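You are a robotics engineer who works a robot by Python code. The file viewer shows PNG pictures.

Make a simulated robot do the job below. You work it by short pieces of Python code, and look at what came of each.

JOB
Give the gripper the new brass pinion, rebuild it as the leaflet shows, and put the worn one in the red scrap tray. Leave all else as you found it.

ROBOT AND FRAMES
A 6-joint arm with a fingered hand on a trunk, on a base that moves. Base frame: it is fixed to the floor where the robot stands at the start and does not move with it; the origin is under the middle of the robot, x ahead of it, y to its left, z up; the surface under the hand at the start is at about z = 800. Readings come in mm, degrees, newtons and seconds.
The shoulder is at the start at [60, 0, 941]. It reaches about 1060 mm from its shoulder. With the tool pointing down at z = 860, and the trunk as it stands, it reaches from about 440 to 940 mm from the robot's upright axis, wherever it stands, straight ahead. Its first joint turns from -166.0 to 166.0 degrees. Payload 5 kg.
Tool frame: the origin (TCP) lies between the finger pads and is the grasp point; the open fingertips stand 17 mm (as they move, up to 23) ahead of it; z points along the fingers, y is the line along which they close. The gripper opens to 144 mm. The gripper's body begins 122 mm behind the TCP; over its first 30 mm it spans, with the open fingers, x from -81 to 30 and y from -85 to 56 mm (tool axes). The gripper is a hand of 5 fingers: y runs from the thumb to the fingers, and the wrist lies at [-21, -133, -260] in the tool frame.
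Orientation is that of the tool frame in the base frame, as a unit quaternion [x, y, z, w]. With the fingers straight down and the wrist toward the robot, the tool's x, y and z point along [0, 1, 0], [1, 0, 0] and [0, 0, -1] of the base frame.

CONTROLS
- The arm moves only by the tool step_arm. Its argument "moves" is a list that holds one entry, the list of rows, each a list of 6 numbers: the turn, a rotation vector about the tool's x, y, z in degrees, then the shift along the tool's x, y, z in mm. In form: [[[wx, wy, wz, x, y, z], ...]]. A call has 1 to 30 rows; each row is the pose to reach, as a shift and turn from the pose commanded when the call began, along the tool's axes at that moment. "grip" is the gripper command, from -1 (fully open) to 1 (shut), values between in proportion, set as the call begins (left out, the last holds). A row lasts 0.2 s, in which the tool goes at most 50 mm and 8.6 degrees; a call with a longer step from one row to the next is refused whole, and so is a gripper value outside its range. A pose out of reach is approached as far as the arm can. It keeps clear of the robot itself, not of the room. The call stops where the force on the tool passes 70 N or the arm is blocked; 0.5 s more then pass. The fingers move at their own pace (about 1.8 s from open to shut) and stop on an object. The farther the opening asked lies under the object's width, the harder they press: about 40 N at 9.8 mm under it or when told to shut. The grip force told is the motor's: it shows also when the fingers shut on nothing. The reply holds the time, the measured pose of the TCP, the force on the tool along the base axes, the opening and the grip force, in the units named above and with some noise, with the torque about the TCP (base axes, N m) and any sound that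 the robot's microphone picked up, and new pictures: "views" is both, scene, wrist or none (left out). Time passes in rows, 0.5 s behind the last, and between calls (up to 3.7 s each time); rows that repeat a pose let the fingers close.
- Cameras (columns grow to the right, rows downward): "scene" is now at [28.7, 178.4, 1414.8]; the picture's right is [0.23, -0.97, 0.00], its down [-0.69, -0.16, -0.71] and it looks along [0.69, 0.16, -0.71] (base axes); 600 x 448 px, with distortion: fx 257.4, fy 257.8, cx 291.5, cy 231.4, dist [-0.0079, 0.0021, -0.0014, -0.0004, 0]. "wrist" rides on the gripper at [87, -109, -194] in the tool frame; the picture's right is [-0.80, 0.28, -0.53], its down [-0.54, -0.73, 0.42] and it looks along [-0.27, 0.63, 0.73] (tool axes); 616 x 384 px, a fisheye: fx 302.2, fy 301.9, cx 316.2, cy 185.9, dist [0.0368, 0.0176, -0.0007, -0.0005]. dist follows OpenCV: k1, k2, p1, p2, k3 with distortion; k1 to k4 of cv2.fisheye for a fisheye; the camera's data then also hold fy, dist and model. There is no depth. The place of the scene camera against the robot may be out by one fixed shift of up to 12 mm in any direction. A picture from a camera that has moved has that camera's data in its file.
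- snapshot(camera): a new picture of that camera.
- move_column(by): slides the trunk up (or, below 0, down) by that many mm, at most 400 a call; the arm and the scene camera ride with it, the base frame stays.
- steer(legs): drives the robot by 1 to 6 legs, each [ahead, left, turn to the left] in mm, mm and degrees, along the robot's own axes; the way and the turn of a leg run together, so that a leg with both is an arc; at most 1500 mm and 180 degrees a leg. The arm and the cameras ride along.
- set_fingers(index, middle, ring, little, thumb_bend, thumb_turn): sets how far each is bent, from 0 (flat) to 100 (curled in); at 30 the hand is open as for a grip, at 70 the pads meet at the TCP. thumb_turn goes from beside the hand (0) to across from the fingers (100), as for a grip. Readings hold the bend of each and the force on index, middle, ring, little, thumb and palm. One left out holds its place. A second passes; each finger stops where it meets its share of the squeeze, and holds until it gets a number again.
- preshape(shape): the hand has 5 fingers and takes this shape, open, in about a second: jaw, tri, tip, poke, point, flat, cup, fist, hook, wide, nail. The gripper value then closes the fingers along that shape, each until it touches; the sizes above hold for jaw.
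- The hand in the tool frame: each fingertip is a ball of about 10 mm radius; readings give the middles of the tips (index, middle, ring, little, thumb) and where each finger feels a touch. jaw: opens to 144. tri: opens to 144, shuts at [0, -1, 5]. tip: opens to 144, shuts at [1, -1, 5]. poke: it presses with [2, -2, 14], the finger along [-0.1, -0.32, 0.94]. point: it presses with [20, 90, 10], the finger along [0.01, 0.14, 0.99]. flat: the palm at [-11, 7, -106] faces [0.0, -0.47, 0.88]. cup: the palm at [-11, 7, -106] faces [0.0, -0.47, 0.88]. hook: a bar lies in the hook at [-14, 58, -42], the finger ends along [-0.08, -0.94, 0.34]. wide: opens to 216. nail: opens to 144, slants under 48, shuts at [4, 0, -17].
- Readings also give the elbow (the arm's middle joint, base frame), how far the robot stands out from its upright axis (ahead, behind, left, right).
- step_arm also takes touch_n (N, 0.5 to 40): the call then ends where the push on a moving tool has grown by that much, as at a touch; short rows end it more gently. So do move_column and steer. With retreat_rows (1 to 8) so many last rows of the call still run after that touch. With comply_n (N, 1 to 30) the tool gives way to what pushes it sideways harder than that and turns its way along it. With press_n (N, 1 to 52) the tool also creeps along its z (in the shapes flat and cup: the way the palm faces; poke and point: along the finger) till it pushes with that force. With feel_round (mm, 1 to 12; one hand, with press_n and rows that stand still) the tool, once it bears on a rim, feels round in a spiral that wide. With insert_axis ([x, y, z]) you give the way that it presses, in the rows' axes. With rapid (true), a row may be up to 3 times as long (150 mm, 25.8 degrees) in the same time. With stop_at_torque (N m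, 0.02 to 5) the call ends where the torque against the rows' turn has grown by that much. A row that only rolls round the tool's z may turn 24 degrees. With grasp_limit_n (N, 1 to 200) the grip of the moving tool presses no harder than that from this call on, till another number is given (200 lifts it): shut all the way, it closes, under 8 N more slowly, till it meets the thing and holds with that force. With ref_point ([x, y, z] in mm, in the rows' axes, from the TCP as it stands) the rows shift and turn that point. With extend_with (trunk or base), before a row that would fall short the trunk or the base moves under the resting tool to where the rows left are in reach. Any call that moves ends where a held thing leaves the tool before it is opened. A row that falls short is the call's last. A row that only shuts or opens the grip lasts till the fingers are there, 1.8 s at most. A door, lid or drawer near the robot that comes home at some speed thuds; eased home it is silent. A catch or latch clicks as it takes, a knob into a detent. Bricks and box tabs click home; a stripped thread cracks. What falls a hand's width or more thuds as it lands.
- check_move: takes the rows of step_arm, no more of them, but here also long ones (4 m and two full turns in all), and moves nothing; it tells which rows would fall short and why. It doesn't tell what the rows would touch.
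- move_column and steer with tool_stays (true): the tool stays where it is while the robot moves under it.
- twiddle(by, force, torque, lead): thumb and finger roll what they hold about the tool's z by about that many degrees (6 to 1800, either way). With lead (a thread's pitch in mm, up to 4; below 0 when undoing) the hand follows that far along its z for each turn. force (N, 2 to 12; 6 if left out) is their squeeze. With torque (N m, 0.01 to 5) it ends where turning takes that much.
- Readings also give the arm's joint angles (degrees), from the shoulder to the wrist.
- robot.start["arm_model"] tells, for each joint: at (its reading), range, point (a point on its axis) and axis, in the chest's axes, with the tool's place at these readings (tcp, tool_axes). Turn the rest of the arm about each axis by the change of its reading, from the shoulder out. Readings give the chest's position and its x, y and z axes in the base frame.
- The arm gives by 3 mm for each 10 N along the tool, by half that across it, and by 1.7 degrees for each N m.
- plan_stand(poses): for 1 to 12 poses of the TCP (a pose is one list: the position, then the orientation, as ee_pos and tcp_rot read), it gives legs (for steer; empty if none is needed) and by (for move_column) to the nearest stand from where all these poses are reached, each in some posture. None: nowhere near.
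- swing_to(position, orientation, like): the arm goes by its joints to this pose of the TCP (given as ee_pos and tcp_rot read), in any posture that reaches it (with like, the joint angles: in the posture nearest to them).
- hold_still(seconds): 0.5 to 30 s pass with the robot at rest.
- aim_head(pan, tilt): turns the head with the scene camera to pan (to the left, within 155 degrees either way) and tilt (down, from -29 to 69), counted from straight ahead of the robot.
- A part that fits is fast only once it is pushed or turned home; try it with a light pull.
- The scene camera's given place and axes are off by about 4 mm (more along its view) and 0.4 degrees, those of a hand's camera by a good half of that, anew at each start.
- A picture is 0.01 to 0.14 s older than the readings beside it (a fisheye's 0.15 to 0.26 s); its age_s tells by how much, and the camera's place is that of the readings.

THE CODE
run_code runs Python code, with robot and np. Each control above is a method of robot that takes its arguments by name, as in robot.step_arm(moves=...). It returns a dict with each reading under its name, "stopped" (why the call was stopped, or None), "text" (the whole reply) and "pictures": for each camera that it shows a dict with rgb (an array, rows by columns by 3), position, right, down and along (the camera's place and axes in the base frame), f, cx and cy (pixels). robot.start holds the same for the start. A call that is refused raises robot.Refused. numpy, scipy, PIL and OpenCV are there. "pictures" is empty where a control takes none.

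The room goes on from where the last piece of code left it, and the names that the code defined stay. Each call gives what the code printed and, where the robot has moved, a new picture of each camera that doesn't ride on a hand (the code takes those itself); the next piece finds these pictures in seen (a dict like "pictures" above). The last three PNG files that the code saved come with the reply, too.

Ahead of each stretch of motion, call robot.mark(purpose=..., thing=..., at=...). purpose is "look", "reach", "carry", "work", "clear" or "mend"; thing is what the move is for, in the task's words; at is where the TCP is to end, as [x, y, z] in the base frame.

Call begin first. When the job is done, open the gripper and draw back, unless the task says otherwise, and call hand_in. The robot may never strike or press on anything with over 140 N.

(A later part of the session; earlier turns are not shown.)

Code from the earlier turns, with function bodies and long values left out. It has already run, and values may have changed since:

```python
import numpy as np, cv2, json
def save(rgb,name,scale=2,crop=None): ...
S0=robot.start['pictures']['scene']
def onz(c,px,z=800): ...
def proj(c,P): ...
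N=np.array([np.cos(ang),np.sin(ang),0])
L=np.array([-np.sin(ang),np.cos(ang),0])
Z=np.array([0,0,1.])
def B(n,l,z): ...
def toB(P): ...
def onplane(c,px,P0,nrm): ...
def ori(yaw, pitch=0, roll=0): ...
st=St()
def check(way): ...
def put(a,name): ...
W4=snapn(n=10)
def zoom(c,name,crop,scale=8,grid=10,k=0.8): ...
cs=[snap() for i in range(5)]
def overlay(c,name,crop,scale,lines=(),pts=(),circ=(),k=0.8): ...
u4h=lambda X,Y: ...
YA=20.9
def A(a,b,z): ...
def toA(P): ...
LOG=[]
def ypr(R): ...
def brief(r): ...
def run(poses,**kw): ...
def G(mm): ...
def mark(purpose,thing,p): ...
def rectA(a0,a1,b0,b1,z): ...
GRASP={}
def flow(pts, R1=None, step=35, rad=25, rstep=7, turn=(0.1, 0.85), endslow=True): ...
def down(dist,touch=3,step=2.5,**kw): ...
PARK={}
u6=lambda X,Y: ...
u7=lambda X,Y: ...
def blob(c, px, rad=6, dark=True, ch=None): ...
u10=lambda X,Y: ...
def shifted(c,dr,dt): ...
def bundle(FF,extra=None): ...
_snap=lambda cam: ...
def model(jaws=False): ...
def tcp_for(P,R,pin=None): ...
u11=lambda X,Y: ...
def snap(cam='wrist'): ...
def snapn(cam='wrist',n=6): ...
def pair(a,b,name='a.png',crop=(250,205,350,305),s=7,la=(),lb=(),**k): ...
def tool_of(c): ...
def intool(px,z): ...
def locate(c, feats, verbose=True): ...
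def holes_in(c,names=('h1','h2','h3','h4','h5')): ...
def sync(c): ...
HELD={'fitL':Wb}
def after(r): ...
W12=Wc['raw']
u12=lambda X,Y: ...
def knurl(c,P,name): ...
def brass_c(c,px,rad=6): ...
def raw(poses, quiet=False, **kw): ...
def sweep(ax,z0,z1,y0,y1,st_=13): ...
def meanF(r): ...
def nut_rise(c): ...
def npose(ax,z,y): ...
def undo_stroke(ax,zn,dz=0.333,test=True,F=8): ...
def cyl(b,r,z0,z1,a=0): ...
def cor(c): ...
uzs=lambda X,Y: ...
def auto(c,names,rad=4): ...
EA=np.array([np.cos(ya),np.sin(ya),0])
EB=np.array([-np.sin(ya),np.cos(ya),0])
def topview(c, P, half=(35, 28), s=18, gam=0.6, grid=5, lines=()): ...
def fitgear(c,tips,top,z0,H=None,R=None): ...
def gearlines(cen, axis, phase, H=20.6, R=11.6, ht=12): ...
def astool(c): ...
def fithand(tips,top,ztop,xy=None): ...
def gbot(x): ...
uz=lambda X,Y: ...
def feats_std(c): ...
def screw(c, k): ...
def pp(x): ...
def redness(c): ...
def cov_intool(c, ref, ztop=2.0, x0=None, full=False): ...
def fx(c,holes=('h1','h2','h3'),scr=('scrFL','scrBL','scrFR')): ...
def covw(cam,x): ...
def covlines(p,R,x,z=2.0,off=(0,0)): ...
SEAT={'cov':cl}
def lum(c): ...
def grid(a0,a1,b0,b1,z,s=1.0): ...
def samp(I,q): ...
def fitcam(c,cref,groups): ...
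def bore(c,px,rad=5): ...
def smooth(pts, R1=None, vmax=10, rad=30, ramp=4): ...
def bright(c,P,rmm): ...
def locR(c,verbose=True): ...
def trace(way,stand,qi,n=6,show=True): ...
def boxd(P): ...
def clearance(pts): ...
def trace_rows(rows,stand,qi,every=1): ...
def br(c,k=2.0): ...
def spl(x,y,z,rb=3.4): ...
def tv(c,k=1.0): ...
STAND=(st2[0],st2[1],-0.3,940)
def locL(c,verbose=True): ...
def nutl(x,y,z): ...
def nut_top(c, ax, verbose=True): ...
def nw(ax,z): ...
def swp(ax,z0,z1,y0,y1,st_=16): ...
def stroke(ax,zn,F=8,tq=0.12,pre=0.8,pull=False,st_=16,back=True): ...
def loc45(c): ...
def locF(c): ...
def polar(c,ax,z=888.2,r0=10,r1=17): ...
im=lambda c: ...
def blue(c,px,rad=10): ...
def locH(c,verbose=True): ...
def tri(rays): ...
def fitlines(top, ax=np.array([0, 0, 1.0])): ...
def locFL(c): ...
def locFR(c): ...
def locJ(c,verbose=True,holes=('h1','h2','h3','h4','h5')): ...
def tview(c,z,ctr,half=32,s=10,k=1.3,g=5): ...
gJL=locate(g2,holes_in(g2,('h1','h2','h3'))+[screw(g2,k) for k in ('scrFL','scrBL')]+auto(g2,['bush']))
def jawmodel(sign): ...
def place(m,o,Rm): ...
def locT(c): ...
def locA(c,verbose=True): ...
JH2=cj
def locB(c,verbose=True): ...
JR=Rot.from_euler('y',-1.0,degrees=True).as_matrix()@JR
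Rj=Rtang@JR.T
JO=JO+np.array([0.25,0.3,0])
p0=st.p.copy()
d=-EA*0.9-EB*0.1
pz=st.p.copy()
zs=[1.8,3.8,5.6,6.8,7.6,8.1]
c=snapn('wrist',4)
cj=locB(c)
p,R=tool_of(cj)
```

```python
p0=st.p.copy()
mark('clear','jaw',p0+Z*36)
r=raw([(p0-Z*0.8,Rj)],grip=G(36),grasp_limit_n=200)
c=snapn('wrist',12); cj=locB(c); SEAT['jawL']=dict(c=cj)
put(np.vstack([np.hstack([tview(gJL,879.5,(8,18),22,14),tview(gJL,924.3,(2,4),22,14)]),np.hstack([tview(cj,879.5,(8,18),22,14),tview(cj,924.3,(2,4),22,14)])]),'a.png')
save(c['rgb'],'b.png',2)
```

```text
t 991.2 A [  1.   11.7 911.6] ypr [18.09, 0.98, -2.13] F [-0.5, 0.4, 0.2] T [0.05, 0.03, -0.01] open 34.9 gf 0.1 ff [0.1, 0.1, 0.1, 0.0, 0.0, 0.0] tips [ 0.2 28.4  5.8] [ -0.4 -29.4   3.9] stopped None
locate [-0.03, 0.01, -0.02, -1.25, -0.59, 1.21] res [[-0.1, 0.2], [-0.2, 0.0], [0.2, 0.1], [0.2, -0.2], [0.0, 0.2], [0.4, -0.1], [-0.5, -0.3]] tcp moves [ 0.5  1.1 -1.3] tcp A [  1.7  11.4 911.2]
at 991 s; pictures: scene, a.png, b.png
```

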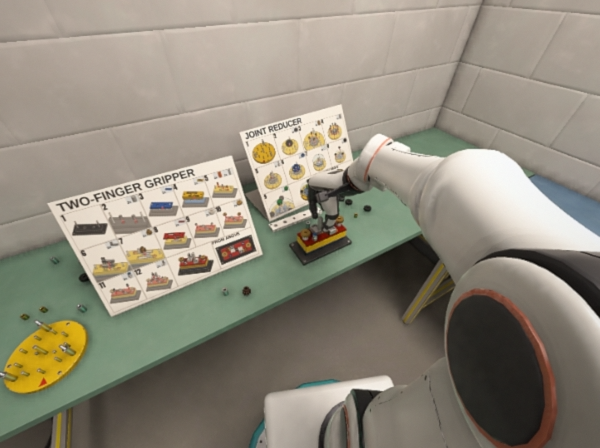

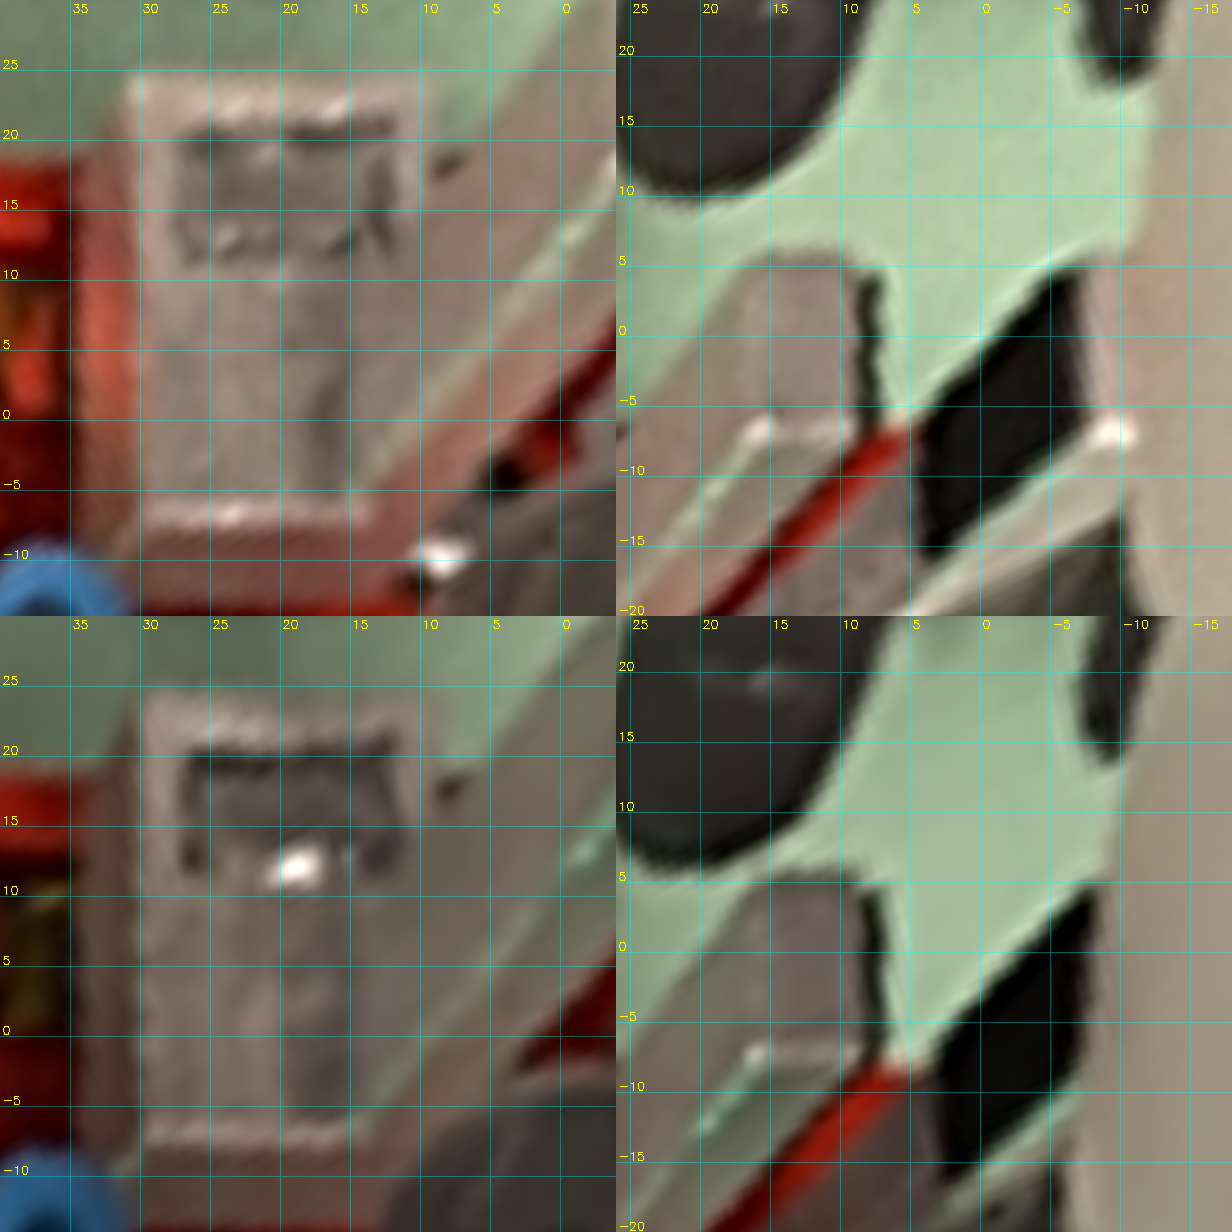

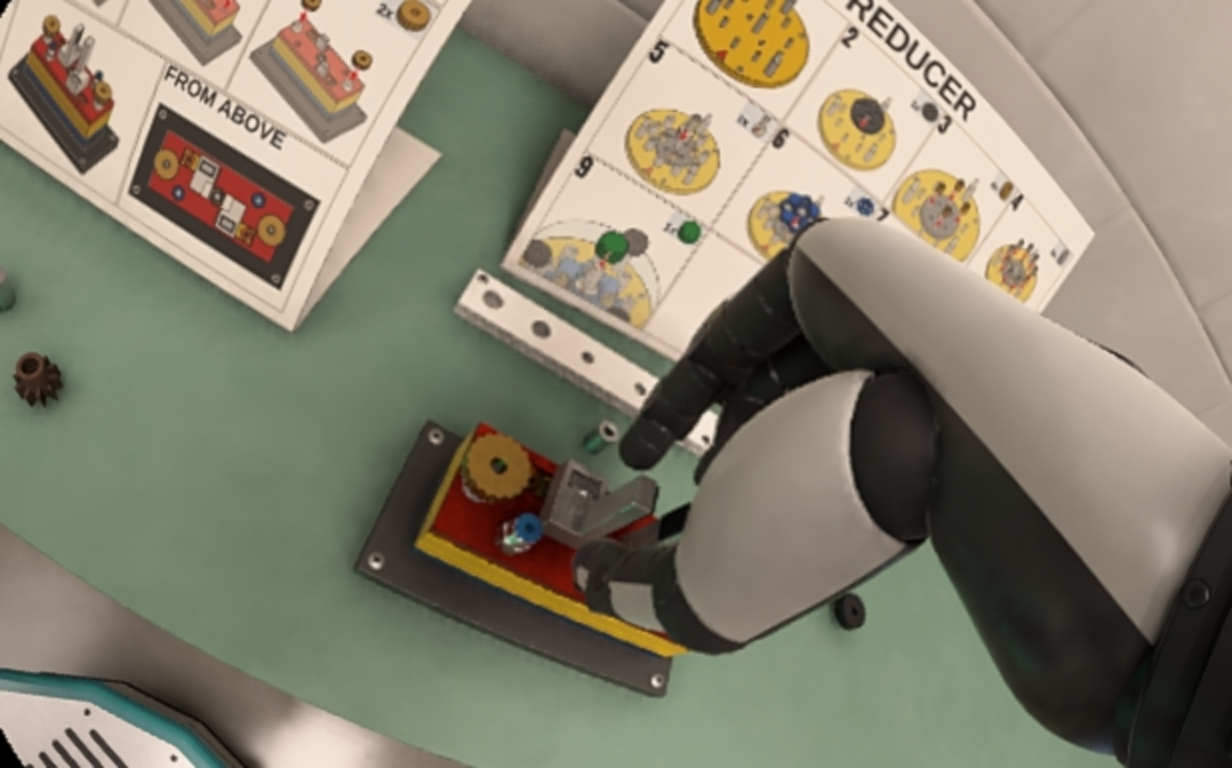

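```python
found={}
def walk(o,name,d=0):
    if isinstance(o,dict):
        if 'rgb' in o and 'position' in o: found.setdefault(id(o['rgb']),(name,o)); return
        if d<3:
            for k,v in o.items(): walk(v,name+'.'+str(k),d+1)
    elif isinstance(o,(list,tuple)) and d<2 and len(o)<3000:
        for i,v in enumerate(o): walk(v,name+'[%d]'%i,d+1)
for k,v in list(globals().items()):
    if not k.startswith('_') and k not in ('found',): walk(v,k)
walk(robot.start,'start')
print(len(found))
nn,ll=np.meshgrid(np.arange(745,915,5.),np.arange(-420,420,5.),indexing='ij')
Pg=B(0,0,805)+nn.reshape(-1,1)*N+ll.reshape(-1,1)*L
res=[]
for name,o in found.values():
    try:
        im=np.asarray(o['rgb'],float); 
        if np.linalg.norm(o['position'])<400: continue
        px=proj(o,Pg); ok=(px[:,0]>0)&(px[:,0]<im.shape[1]-1)&(px[:,1]>0)&(px[:,1]<im.shape[0]-1)&((Pg-o['position'])@np.array(o['along'])>0)
        v=im[px[ok,1].astype(int),px[ok,0].astype(int)]
        red=(v[:,0]>2.2*v[:,1])&(v[:,0]>2.2*v[:,2])&(v[:,0]>40)
        res.append((int(red.sum()),name,toB(np.array(o['position'])).round(0).tolist(),im.shape[1]))
    except Exception as e: pass
res.sort(reverse=True)
for x in res[:45]: print(x)
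print([ (n,toB(np.array(o['position'])).round(0).tolist()) for n,o in found.values() if np.asarray(o['rgb']).shape[1]==600])
```

```text
150
(590, 'W12', [367.0, -567.0, 1088.0], 616)
(159, 'W2', [338.0, -3.0, 1076.0], 616)
(126, 'W3', [342.0, -179.0, 1097.0], 616)
(112, 'NUTIMG[0]', [379.0, -473.0, 1081.0], 616)
(104, 'NUTIMG[2]', [381.0, -472.0, 1085.0], 616)
(101, 'cs[4]', [366.0, -461.0, 1172.0], 616)
(101, 'cs[3]', [366.0, -461.0, 1172.0], 616)
(101, 'cs[2]', [366.0, -461.0, 1172.0], 616)
(100, 'cs[1]', [366.0, -461.0, 1172.0], 616)
(100, 'cs[0]', [366.0, -461.0, 1172.0], 616)
(100, 'W4', [366.0, -461.0, 1172.0], 616)
(99, 'NUTIMG[1]', [380.0, -472.0, 1084.0], 616)
(92, 'NUTIMG[3]', [381.0, -472.0, 1086.0], 616)
(88, 'HELD.nutL', [378.0, -471.0, 1104.0], 616)
(82, 'W1', [178.0, 55.0, 1182.0], 616)
(34, 's', [57.0, -115.0, 1414.0], 600)
(31, 'seen.scene', [57.0, -116.0, 1414.0], 600)
(29, 'Sn', [58.0, -29.0, 1415.0], 600)
(28, 'LOG[182].pictures.scene', [57.0, -116.0, 1415.0], 600)
(27, 'S5', [58.0, -28.0, 1415.0], 600)
(26, 'S4', [-79.0, -254.0, 1415.0], 600)
(26, 'S', [58.0, -28.0, 1415.0], 600)
(21, 'JH2', [375.0, -196.0, 1077.0], 616)
(8, 'PARK.jawL.img', [377.0, -203.0, 1047.0], 616)
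(7, 'PICK.jawL.pre', [373.0, -196.0, 1041.0], 616)
(7, 'PARK.jawL.free', [377.0, -201.0, 1047.0], 616)
(6, 'PICK.jawL.img', [373.0, -196.0, 1041.0], 616)
(3, 'SEAT.spL', [387.0, -309.0, 1055.0], 616)
(2, 'v', [434.0, -333.0, 1080.0], 616)
(2, 'c', [383.0, -356.0, 1102.0], 616)
(2, 'W7', [388.0, -359.0, 1109.0], 616)
(2, 'HELD.spL', [386.0, -312.0, 1077.0], 616)
(2, 'GRASP.spL.pre', [387.0, -313.0, 1052.0], 616)
(2, 'GRASP.spL.img', [387.0, -313.0, 1051.0], 616)
(1, 'g', [386.0, -385.0, 1105.0], 616)
(1, 'c0', [462.0, -259.0, 1081.0], 616)
(1, 'Wl', [386.0, -366.0, 1089.0], 616)
(1, 'W8', [388.0, -360.0, 1109.0], 616)
(1, 'W6', [388.0, -362.0, 1147.0], 616)
(1, 'W21', [400.0, -444.0, 1098.0], 616)
(1, 'W15', [434.0, -332.0, 1074.0], 616)
(1, 'W14', [398.0, -442.0, 1097.0], 616)
(1, 'GRASP.jawR.img', [389.0, -387.0, 1105.0], 616)
(0, 'start.pictures.wrist', [429.0, 321.0, 1182.0], 616)
(0, 'seq[5]', [318.0, -722.0, 991.0], 616)
[('seen.scene', [57.0, -116.0, 1414.0]), ('s', [57.0, -115.0, 1414.0]), ('S0', [88.0, 158.0, 1415.0]), ('S1', [51.0, 92.0, 1419.0]), ('S2', [-92.0, -293.0, 1419.0]), ('S4', [-79.0, -254.0, 1415.0]), ('S5', [58.0, -28.0, 1415.0]), ('LOG[182].pictures.scene', [57.0, -116.0, 1415.0]), ('S', [58.0, -28.0, 1415.0]), ('Sn', [58.0, -29.0, 1415.0])]
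at 991 s; pictures: none, as the robot has not moved
```

```python
save(np.clip(np.asarray(W12['rgb'])*1.2,0,255),'a.png',2)
save(np.clip(np.asarray(W4['rgb'])*1.2,0,255),'b.png',2)
save(np.asarray(S0['rgb']),'c.png',2)
```

```text
at 991 s; pictures: a.png, b.png, c.png
```

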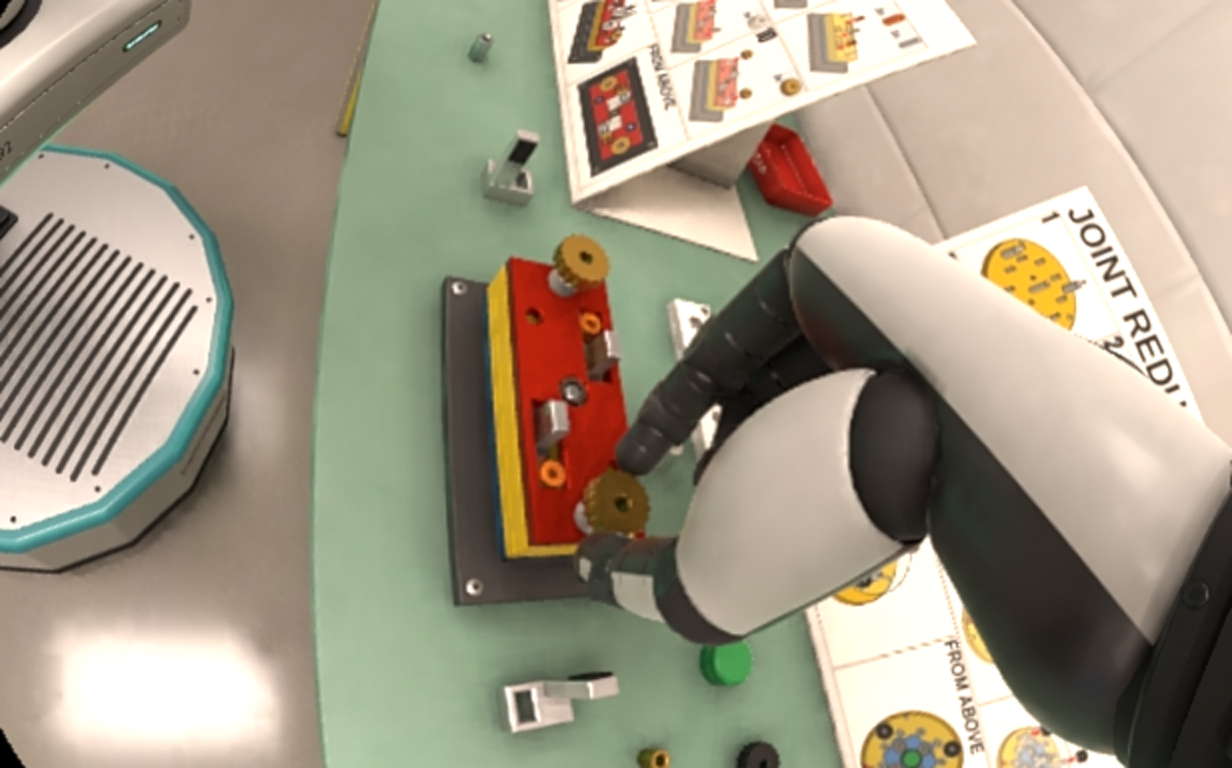

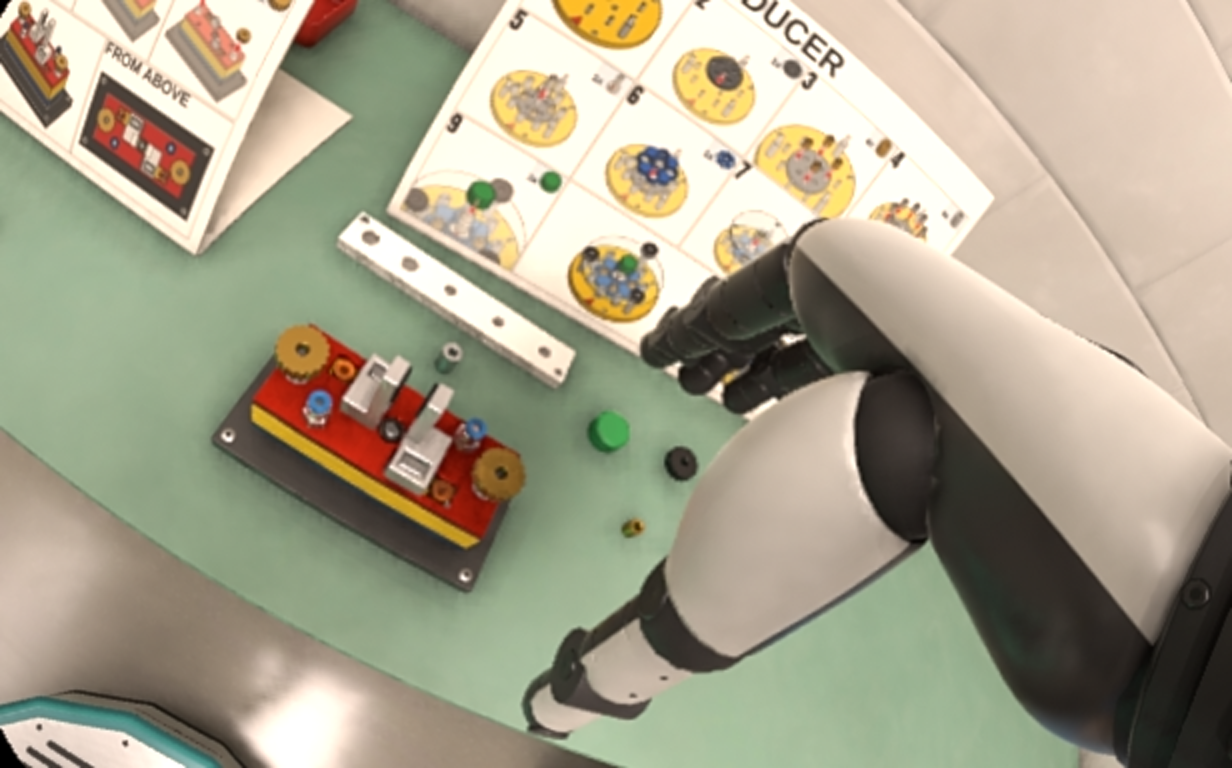

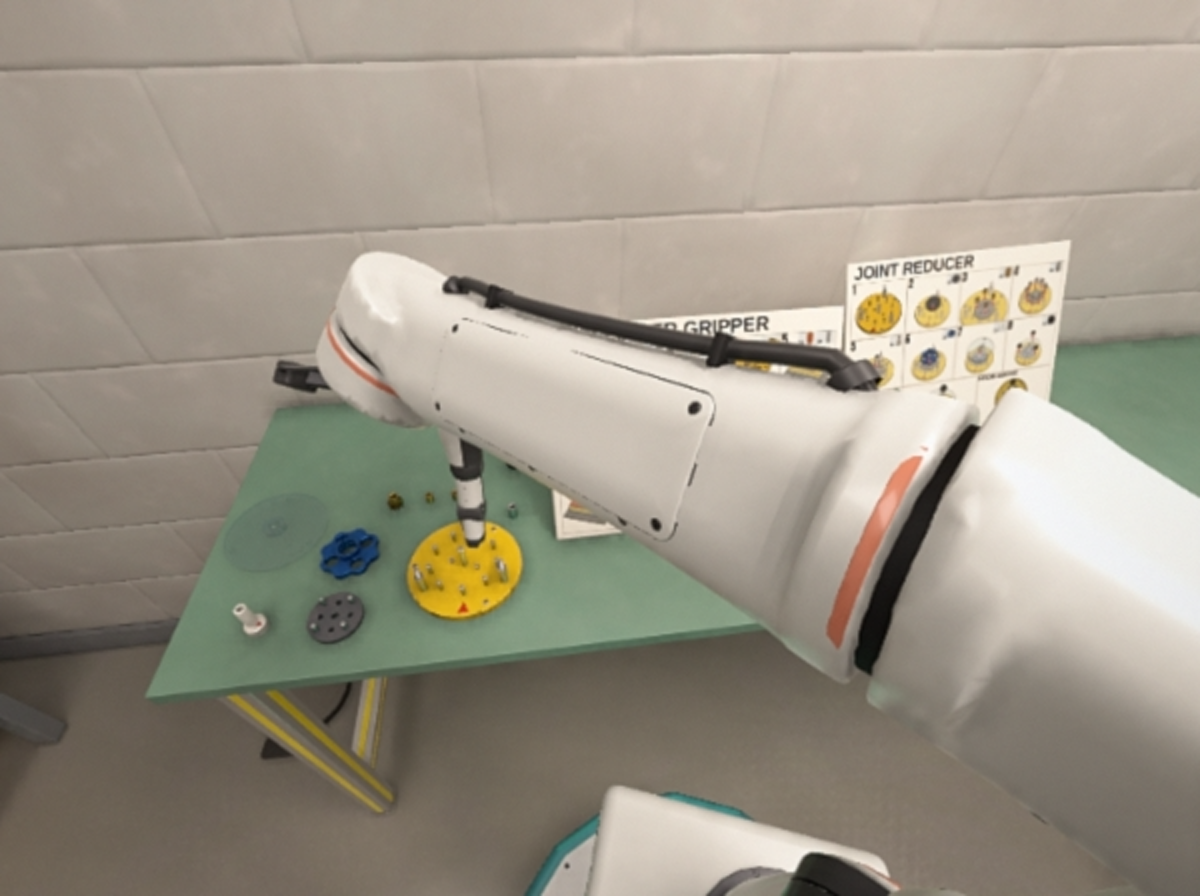

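```python
print('raw' in W12,'raw' in W4)
w12=W12 if 'raw' in W12 else cor(W12); w4=W4 if 'raw' in W4 else cor(W4)
zoom(br(w12,1.4) if False else dict(w12,rgb=np.clip(np.asarray(w12['rgb'],float)*1.4,0,255)),'a.png',(320,40,430,140),11,10)
m=dict(w4,rgb=np.clip(np.mean([np.asarray(x['rgb'],float) for x in cs],0)*1.3,0,255))
a=zoom(m,None,(125,0,195,70),9,10); b_=zoom(dict(HELD['nutL'],rgb=np.clip(HELD['nutL']['rgb']*1.3,0,255)),None,(150,0,220,70),9,10)
put(np.hstack([a,b_]),'b.png')
save(np.clip(np.asarray(HELD['nutL']['rgb'])*1.2,0,255),'c.png',2)
```

```text
False False
at 991 s; pictures: a.png, b.png, c.png
```

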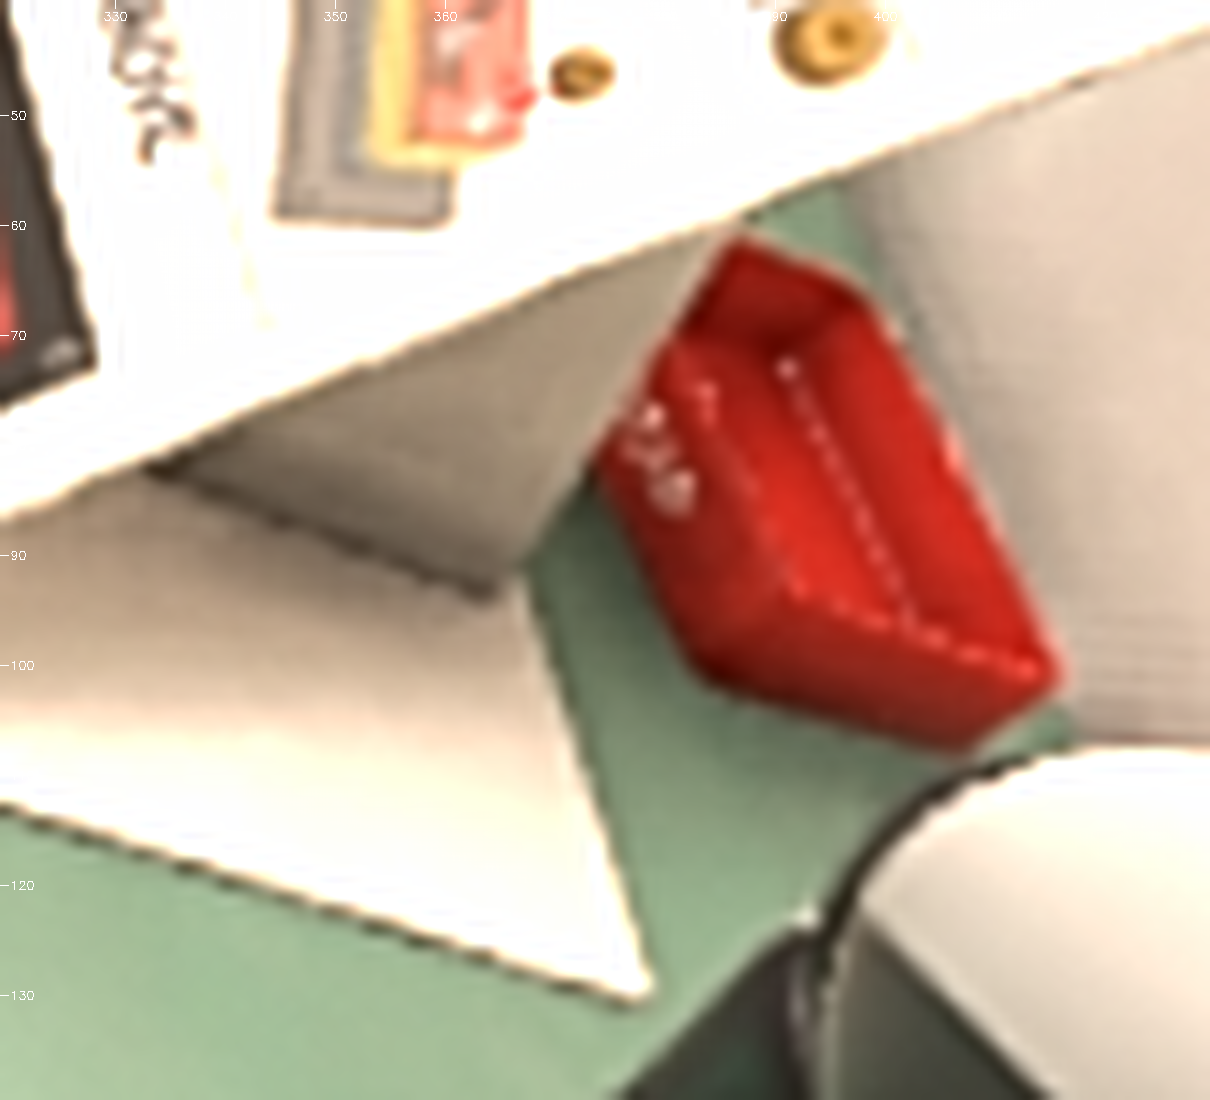

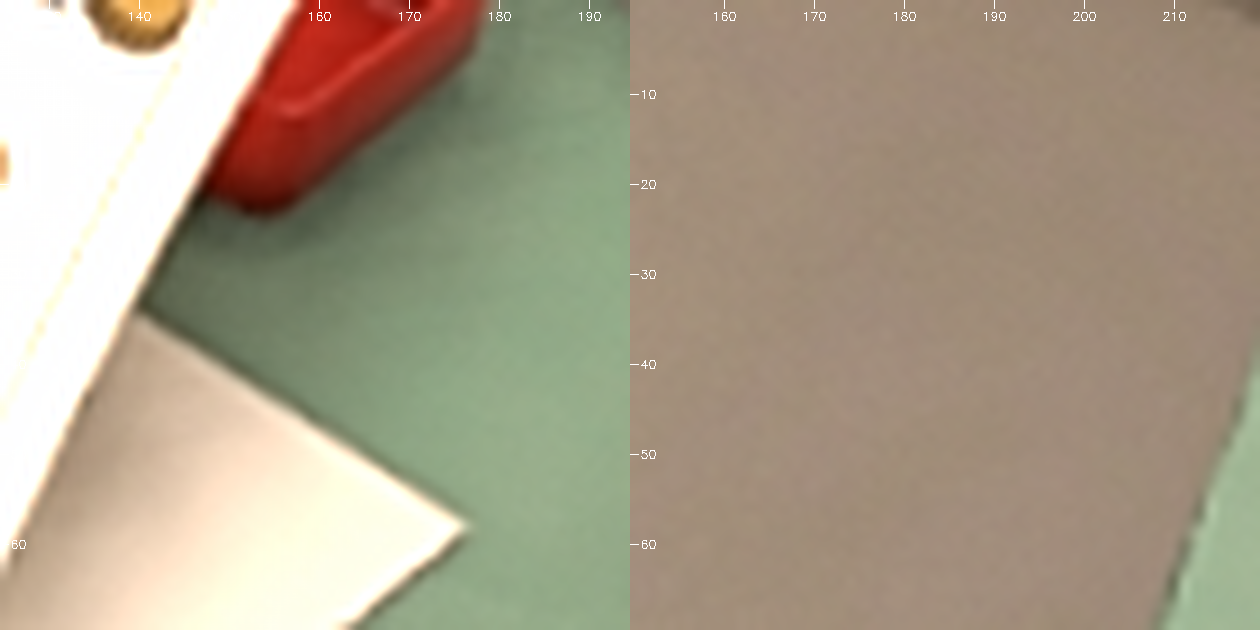

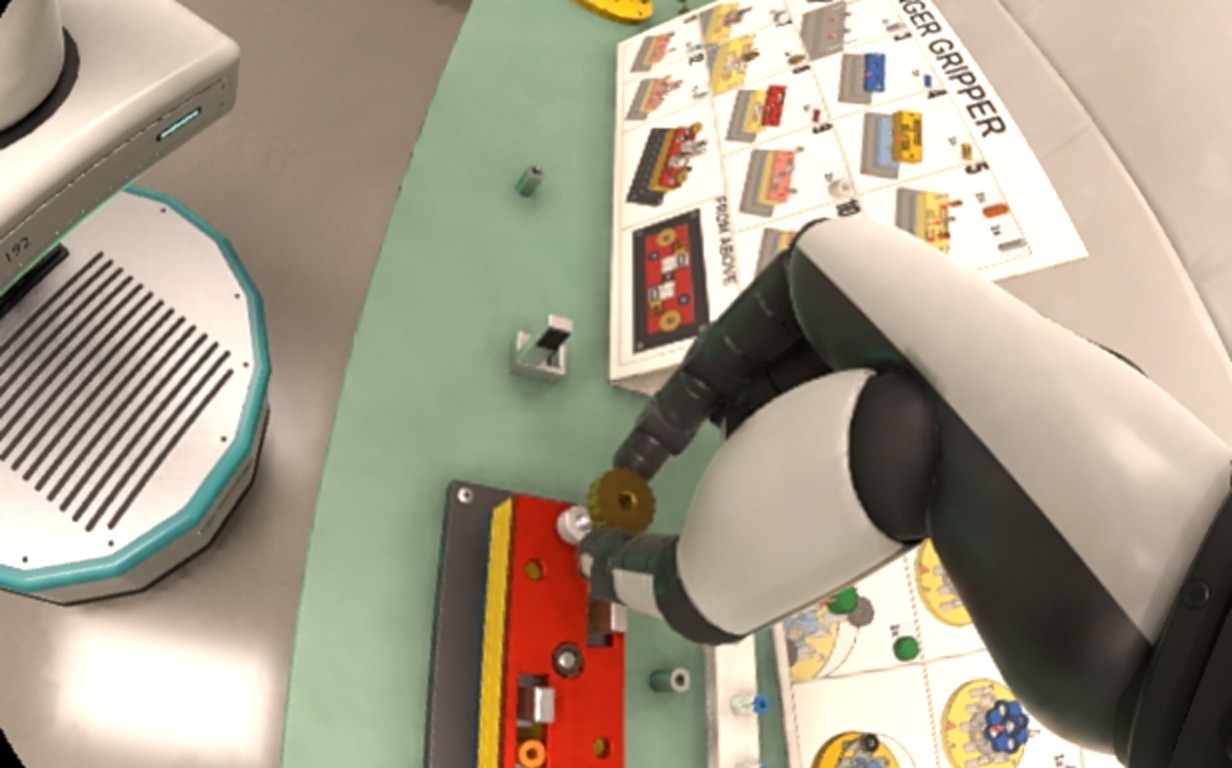

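```python
W=w12
for nm,px in dict(FRb=(382.5,101.5),BRb=(407,108.3),frontb=(373.5,83),foot=(378.8,130),prop=(367,92),prop2=(333,82),wall1=(395.5,56),wall2=(417,107)).items(): print(nm,toB(onz(W,px,803 if nm in('foot','prop','prop2') else 801.5)).round(0))
print('W4 FRb',toB(onz(w4,(154,23.5),801.5)).round(0),'BRb',toB(onz(w4,(177.5,5),801.5)).round(0),'foot',toB(onz(w4,(176.5,58),803)).round(0))
for z in (820,825,830,835,840):
    print(z,[toB(onz(W,px,z))[:2].round(0).tolist() for px in ((392,93.5),(416,101),(398.5,66.5),(386.5,61),(380.5,70.5))],toB(onz(w4,(156.5,12),z))[:2].round(0))
print('tri FR top',toB(tri([(W,np.array([392,93.5])),(w4,np.array([156.5,12.]))])))
print('prop edge',[toB(onplane(W,px,B(0,toB(onz(W,(367,92),803))[1],0),L)).round(0).tolist() for px in ((367,92),(386.5,59.5))])
print('leaflet top right',toB(tri([(W,np.array([488,22.])),(HELD['nutL'],np.array([544,128.]))])))
print(STAND)
import pprint; pprint.pprint(robot.start['arm_model'])
```

```text
FRb [ 781. -182.  802.]
BRb [ 866. -168.  802.]
frontb [ 771. -134.  802.]
foot [ 739. -269.  803.]
prop [ 738. -175.  803.]
prop2 [ 651. -187.  803.]
wall1 [913.  38. 802.]
wall2 [ 914. -145.  802.]
W4 FRb [ 783. -184.  802.] BRb [ 871. -172.  802.] foot [ 739. -274.  803.]
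820 [[797.0, -168.0], [885.0, -152.0], [870.0, -45.0], [825.0, -51.0], [786.0, -104.0]] [ 793. -178.]
825 [[789.0, -175.0], [875.0, -160.0], [861.0, -55.0], [817.0, -60.0], [778.0, -113.0]] [ 786. -182.]
830 [[781.0, -183.0], [866.0, -168.0], [851.0, -65.0], [808.0, -70.0], [770.0, -122.0]] [ 780. -186.]
835 [[773.0, -190.0], [856.0, -176.0], [842.0, -75.0], [800.0, -80.0], [762.0, -130.0]] [ 774. -190.]
840 [[765.0, -198.0], [846.0, -183.0], [832.0, -85.0], [791.0, -89.0], [754.0, -139.0]] [ 768. -194.]
tri FR top [ 774.  -189.5  834.6]
prop edge [[738.0, -175.0, 803.0], [712.0, -175.0, 887.0]]
leaflet top right [ 688.4 -280.5 1065.1]
(np.float64(-20.114526346398087), np.float64(-241.80292767015882), -0.3, 940)
{'at': [-58.65, -8.3, 0.0, 110.25, -55.85, 72.81, 51.09],
 'axis': [[0.0002, 0.0012, -1.0],
          [-0.854, 0.5203, 0.0004],
          [0.0, 0.0, 0.0],
          [-0.854, 0.5203, 0.0004],
          [0.5091, 0.8357, -0.2059],
          [-0.2375, 0.5451, -0.804],
          [0.6016, 0.0013, -0.7988]],
 'point': [[59.8, -0.9, -171.4],
           [59.8, -1.1, 0.3],
           [51.8, -14.3, 105.2],
           [53.3, -12.1, 355.9],
           [124.4, 104.5, 367.2],
           [266.4, 337.7, 309.8],
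           [308.5, 337.8, 253.8]],
 'range': [[-164.0, 164.0],
           [-84.0, 118.0],
           [0.0, 0.0],
           [2.0, 147.0],
           [-164.0, 164.0],
           [-164.0, 164.0],
           [-172.0, 172.0]],
 'slides': [False, False, False, False, False, False, False],
 'tcp': [399.6, 359.4, 49.5],
 'tool_axes': [[-0.0002, 1.0, 0.0015],
               [1.0, 0.0002, -0.0003],
               [-0.0003, 0.0015, -1.0]]}
at 991 s; pictures: none, as the robot has not moved
```

```python
for k in ('nutR','nutL','worn','spR','spL'): print(k,toA(PARK[k]['pose'][0]).round(1),ypr(PARK[k]['pose'][1]).round(0))
for k in ('pinion','new'): print(k,toA(GRASP[k]['pose'][0]).round(1),ypr(GRASP[k]['pose'][1]).round(0)); brief(GRASP[k]['r'])
t0=GRASP['pinion']['r']['time_s']; t1=GRASP['new']['r']['time_s']
for x in LOG:
    if t0-3<x['time_s']<t1+45:
        print(x['time_s'],toA(np.array(x['ee_pos'])).round(1).tolist(),x['opening'],x['finger forces'][0],x['finger forces'][4],[l for l in x['text'].split('\n') if l.startswith(('touch','heard','shape'))])
a=zoom(br(JH2,1.8) if False else dict(JH2,rgb=np.clip(JH2['rgb']*1.9,0,255)),None,(140,230,185,275),12,10)
b_=zoom(dict(cj,rgb=np.clip(cj['rgb']*1.9,0,255)),None,(0,168,45,213),12,10)
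c_=zoom(tv(PARK['worn']['free'],1.9),None,(285,228,330,273),12,10)
put(np.hstack([a,b_,c_]),'a.png')
```

```text
nutR [ -15.5 -212.1  818.6] [21.  0. -0.]
nutL [ -14.5 -309.9  817.7] [21.  0.  0.]
worn [-46.9 265.  812.6] [-4.  0.  0.]
spR [ -72.2 -183.8  795.8] [21.  0.  0.]
spL [ -70.3 -348.1  798.3] [21.  0.  0.]
pinion [  1.5  -4.6 852.4] [-4.  0.  0.]
t 428.8 A [  1.5  -4.6 852.4] ypr [-4.3, 0.23, 0.25] F [-0.7, -0.3, 2.6] T [0.02, 0.01, 0.01] open 5.8 gf 5.0 ff [4.7, 0.1, 0.1, 0.1, 4.8, 0.0] tips [  5.    9.5 -15.8] [  2.7 -17.9 -18.1] stopped None
    ['mean force: [-0.51, 0.03, 1.29]', 'touch: [[5.5, 4.1, -10.7], -, -, -, [2.8, -10.1, -9.7]]']
new [154.7 836.9 812. ] [32. -0. -0.]
t 448.4 A [154.7 836.9 812. ] ypr [31.75, -0.13, -0.47] F [-0.7, -0.4, 2.8] T [-0.02, 0.01, 0.01] open 5.4 gf 6.3 ff [5.9, 0.0, 0.0, 0.0, 5.3, 0.1] tips [  4.5  10.6 -16.2] [  3.6 -17.2 -17.5] stopped None
    ['mean force: [0.07, -0.1, 1.06]', 'touch: [[4.9, 2.7, -9.3], -, -, -, [6.4, -9.4, -7.7]]']
428.8 [1.5, -4.6, 852.4] 5.8 4.7 4.8 ['shape: nail', 'touch: [[5.5, 4.1, -10.7], -, -, -, [2.8, -10.1, -9.7]]']
430.1 [1.9, -4.9, 860.6] 4.2 2.5 2.5 ['shape: nail', 'touch: [[4.1, 4.5, -6.8], -, -, -, [3.3, -8.8, -6.9]]']
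431.8 [1.6, -4.1, 886.1] 4.2 2.3 2.3 ['shape: nail', 'touch: [[3.0, 3.8, -7.7], -, -, -, [2.6, -9.2, -6.6]]']
436.0 [-47.1, 264.7, 820.1] 3.5 3.1 3.1 ['shape: nail', 'touch: [[2.3, 3.8, -5.6], -, -, -, [2.5, -8.9, -6.7]]']
437.8 [-46.9, 265.0, 812.6] 3.6 3.7 3.0 ['shape: nail', 'touch: [[3.3, 2.9, -7.9], -, -, -, [3.2, -9.7, -6.9]]']
439.8 [-46.6, 265.2, 812.2] 30.7 0.0 0.1 ['shape: nail']
443.9 [155.6, 838.8, 848.0] 30.7 0.0 0.1 ['shape: nail']
446.1 [153.7, 837.6, 808.3] 30.7 0.1 0.1 ['shape: nail']
448.4 [154.7, 836.9, 812.0] 5.4 5.9 5.3 ['shape: nail', 'touch: [[4.9, 2.7, -9.3], -, -, -, [6.4, -9.4, -7.7]]']
450.1 [155.5, 837.4, 824.3] 3.0 5.3 4.9 ['shape: nail', 'touch: [[6.7, 4.5, -6.7], -, -, -, [6.5, -8.7, -6.6]]']
458.0 [3.1, -9.6, 885.6] 2.8 5.6 5.2 ['shape: nail', 'touch: [[5.8, 3.9, -7.2], -, -, -, [8.3, -9.9, -6.9]]']
459.2 [-4.1, -3.7, 879.6] 2.8 5.6 5.3 ['shape: nail', 'touch: [[5.6, 3.4, -6.0], -, -, -, [9.2, -9.7, -6.7]]']
459.6 [-3.6, -6.4, 879.8] 2.8 5.6 5.1 ['shape: nail', 'touch: [[5.9, 3.5, -6.2], -, -, -, [7.8, -9.8, -6.8]]']
461.2 [-4.4, -6.6, 875.6] 3.6 5.7 5.6 ['shape: nail', 'touch: [[5.7, 4.6, -6.7], -, -, -, [7.5, -9.1, -6.7]]']
465.8 [-3.4, -6.2, 854.0] 3.6 5.2 5.2 ['shape: nail', 'touch: [[6.3, 3.6, -7.3], -, -, -, [7.3, -9.6, -8.1]]']
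467.9 [-2.9, -6.6, 855.4] 30.7 0.1 0.0 ['shape: nail']
471.4 [9.4, -75.4, 906.0] 30.7 0.0 0.0 ['shape: nail']
483.4 [-10.5, -262.9, 827.3] 69.7 0.0 0.0 ['shape: tri']
484.3 [-14.3, -258.5, 825.5] 63.4 0.1 0.0 ['shape: tri']
485.8 [-14.2, -258.5, 825.2] 51.4 4.9 8.6 ['shape: tri', 'touch: [[13.7, 27.6, 5.8], [-12.6, 28.0, 5.0], -, -, [-0.3, -28.3, 4.2]]']
488.8 [-1.0, 2.3, 898.3] 50.8 4.8 8.2 ['shape: tri', 'touch: [[13.2, 27.9, 5.8], [-10.6, 28.5, 4.9], -, -, [-0.1, -28.3, 4.1]]']
489.5 [0.7, -0.1, 893.3] 50.7 4.7 8.4 ['shape: tri', 'touch: [[13.2, 28.8, 6.7], [-12.1, 28.0, 5.7], -, -, [-0.2, -27.9, 5.0]]']
492.8 [0.4, -0.5, 866.8] 49.4 3.8 6.9 ['shape: tri', 'touch: [[13.3, 27.1, 5.8], [-11.4, 26.5, 5.4], -, -, [1.3, -28.6, 4.4]]']
at 991 s; pictures: a.png
```

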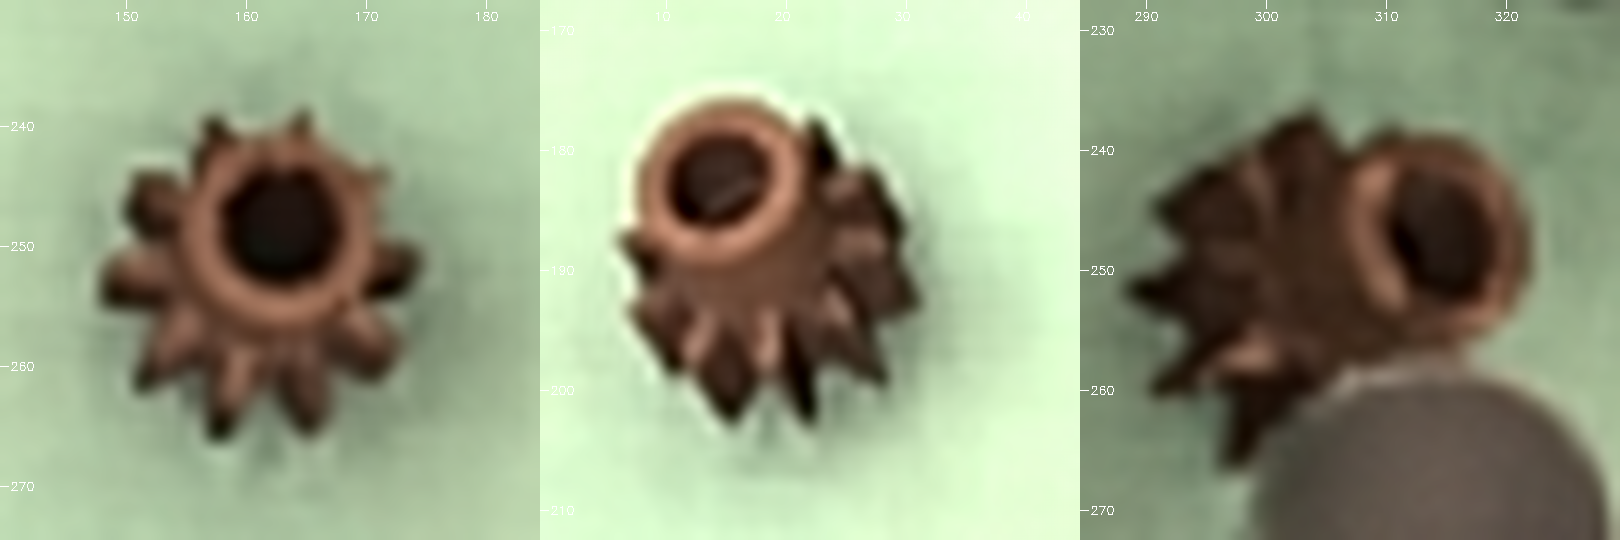

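```python
hub=tri([(JH2,np.array([162.7,248.7])),(cj,np.array([14.6,182.6]))]); print('hub',toA(hub),toB(hub),[toA(onz(cc,px,822)).round(1) for cc,px in ((JH2,(162.7,248.7)),(cj,(14.6,182.6)))])
print('hub in tool at release',[intool((314.3,247.7),z).round(1) for z in (-9,-10,-11)])
RW=ori(20+95)
q=np.array(st.last['joint angles']); print(q)
S0_=STAND
qi=trace([(st.p+Z*38,YA-3),(A(-45,265,950),20+80),(A(-47,265,812),20+95)],S0_,q,n=3)
for n_,dz in ((110,230),(140,230)):
    print('stand',n_,dz); S1_=(n_,STAND[1],-0.3,940+dz); sh=n_-STAND[0]
    trace([(B(449+sh,-192,880+dz),115),(B(815,-123,1110),115),(B(815,-123,816),115)],S1_,qi,n=3)
```

```text
hub [-46.6 270.3 819.8] [ 446.9 -186.5  819.8] [array([-47.5, 270.2, 822. ]), array([-46.8, 269.1, 822. ])]
hub in tool at release [array([ 4.8, -4.5, -9. ]), array([  5.2,  -5.1, -10. ]), array([  5.7,  -5.7, -11. ])]
[ 12.3  -8.3   0.  122.1  23.2  42.3 -63.9]
[ 482. -360.  950.] 45 [  7. -11.   0. 118.  19.  63. -86.] 0.0 elb [  12. -252. 1295.] wr [ 371. -436. 1211.]
[ 465. -276.  950.] 73 [  -1.   -9.    0.  116.   17.   77. -109.] 0.0 elb [  22. -259. 1296.] wr [ 401. -395. 1210.]
[ 449. -192.  950.] 100 [ -12.   -4.    0.  112.   12.   90. -126.] 0.0 elb [  48. -266. 1296.] wr [ 446. -327. 1210.]
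[ 448. -192.  904.] 105 [ -12.   -1.    0.  114.   13.   87. -133.] 0.0 elb [  71. -269. 1294.] wr [ 458. -327. 1164.]
[ 447. -192.  858.] 110 [ -12.    4.    0.  116.   15.   84. -139.] 0.0 elb [  98. -273. 1291.] wr [ 469. -325. 1118.]
[ 447. -192.  812.] 115 [ -13.    9.    0.  117.   16.   81. -145.] 0.0 elb [ 129. -276. 1284.] wr [ 479. -323. 1072.]
stand 110 230
[ 658. -169. 1110.] 115 [ -16.   16.    0.   98.   11.   91. -138.] 0.0 elb [ 300. -273. 1500.] wr [ 691. -300. 1370.]
[ 736. -146. 1110.] 115 [ -19.   28.    0.   80.    9.   94. -135.] 0.0 elb [ 368. -268. 1463.] wr [ 769. -277. 1370.]
[ 815. -123. 1110.] 115 [ -21.   43.    0.   56.    5.  102. -131.] 0.0 elb [ 437. -260. 1401.] wr [ 848. -254. 1370.]
[ 815. -123. 1012.] 115 [ -21.   47.    0.   64.   12.   90. -133.] 0.0 elb [ 451. -260. 1383.] wr [ 848. -254. 1272.]
[ 815. -123.  914.] 115 [ -21.   54.    0.   67.   17.   81. -136.] 0.0 elb [ 474. -259. 1348.] wr [ 848. -254. 1174.]
[ 815. -123.  816.] 115 [ -21.   63.    0.   64.   21.   74. -138.] 0.0 elb [ 499. -259. 1295.] wr [ 848. -254. 1076.]
stand 140 230
[ 678. -169. 1110.] 115 [ -16.   14.    0.  100.   11.   91. -139.] 0.0 elb [ 321. -273. 1503.] wr [ 711. -300. 1370.]
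[ 746. -146. 1110.] 115 [ -19.   25.    0.   85.   10.   93. -135.] 0.0 elb [ 380. -268. 1474.] wr [ 779. -277. 1370.]
[ 815. -123. 1110.] 115 [ -21.   37.    0.   67.    7.   98. -131.] 0.0 elb [ 440. -260. 1429.] wr [ 848. -254. 1370.]
[ 815. -123. 1012.] 115 [ -21.   42.    0.   73.   14.   86. -134.] 0.0 elb [ 459. -260. 1409.] wr [ 848. -254. 1272.]
[ 815. -123.  914.] 115 [ -21.   49.    0.   76.   19.   77. -137.] 0.0 elb [ 487. -259. 1374.] wr [ 848. -254. 1174.]
[ 815. -123.  816.] 115 [ -21.   58.    0.   74.   25.   70. -140.] 0.0 elb [ 517. -259. 1322.] wr [ 848. -254. 1076.]
at 991 s; pictures: none, as the robot has not moved
```

```python
st.p=tool_of(cj)[0]; st.R=Rj; p0=st.p.copy()
hubP=A(-47.0,269.5,822.0); HT=np.array([4.0,-3.3,-9.7])
gp=hubP-RW@HT; hov=gp+Z*52; print(toA(gp))
w1=[(p0+Z*z,Rj) for z in (4,14,27)]
st.p=p0+Z*27
w2=flow([p0+Z*42,A(-25,150,952),hov+Z*28,hov],RW,step=30,rad=30,rstep=7.5,turn=(0.08,0.92))
st.p=p0
print([(toA(p).round(0).tolist(),round(ypr(R)[0])) for p,R in w1+w2])
check(w1+w2)
```

```text
[-43.2 273.1 812.3]
[([2.0, 11.0, 915.0], 18), ([2.0, 11.0, 925.0], 18), ([2.0, 11.0, 938.0], 18), ([1.0, 13.0, 945.0], 18), ([-1.0, 24.0, 951.0], 18), ([-4.0, 43.0, 953.0], 24), ([-8.0, 62.0, 953.0], 31), ([-12.0, 80.0, 953.0], 38), ([-15.0, 99.0, 952.0], 46), ([-19.0, 118.0, 952.0], 53), ([-22.0, 137.0, 951.0], 60), ([-26.0, 156.0, 947.0], 67), ([-28.0, 174.0, 940.0], 74), ([-31.0, 191.0, 932.0], 81), ([-34.0, 208.0, 924.0], 89), ([-36.0, 225.0, 916.0], 96), ([-39.0, 242.0, 907.0], 103), ([-41.0, 259.0, 897.0], 110), ([-43.0, 270.0, 882.0], 115), ([-43.0, 273.0, 870.0], 115), ([-43.0, 273.0, 864.0], 115)]
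every row is in reach
fingertips at the last pose, as now bent (base frame): [[474.0, 7.0, 859.0], [499.0, -18.0, 933.0], [522.0, -12.0, 944.0], [538.0, -7.0, 953.0], [498.0, -45.0, 861.0]]
at 991 s; pictures: scene
```

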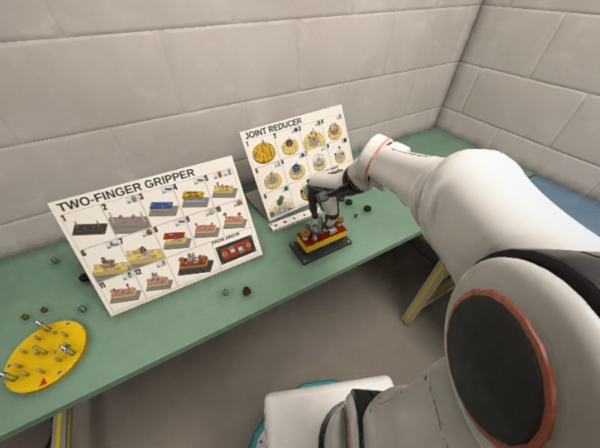

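```python
mark('reach','worn pinion',gp)
r=run(w1+w2)
r=after(robot.preshape(shape='nail'))
c=snapn('wrist',10); save(c['rgb'],'a.png',2); WP=c
print(proj(c,hubP))
zoom(dict(c,rgb=np.clip(c['rgb']*1.6,0,255)),'b.png',(255,225,325,295),12)
```

```text
t 995.9 A [-42.6 274.5 865.1] ypr [114.71, -0.06, 0.25] F [0.3, 0.3, -0.6] T [0.01, 0.0, 0.0] open 34.9 gf 0.0 ff [0.0, 0.1, 0.0, 0.0, 0.1, 0.0] tips [ 0.2 28.4  5.8] [ -0.4 -29.4   3.9] stopped None
t 996.8 A [-42.7 274.3 865.3] ypr [114.71, -0.17, 0.27] F [-0.7, -0.5, 0.3] T [0.01, -0.01, 0.02] open 136.5 gf 0.1 ff [0.0, 0.0, 0.0, 0.0, 0.0, 0.0] tips [-0.6 80.9  3.5] [ -0.1 -81.    2.7] stopped None
[[282.1 261.3]]
at 997 s; pictures: scene, a.png, b.png
```

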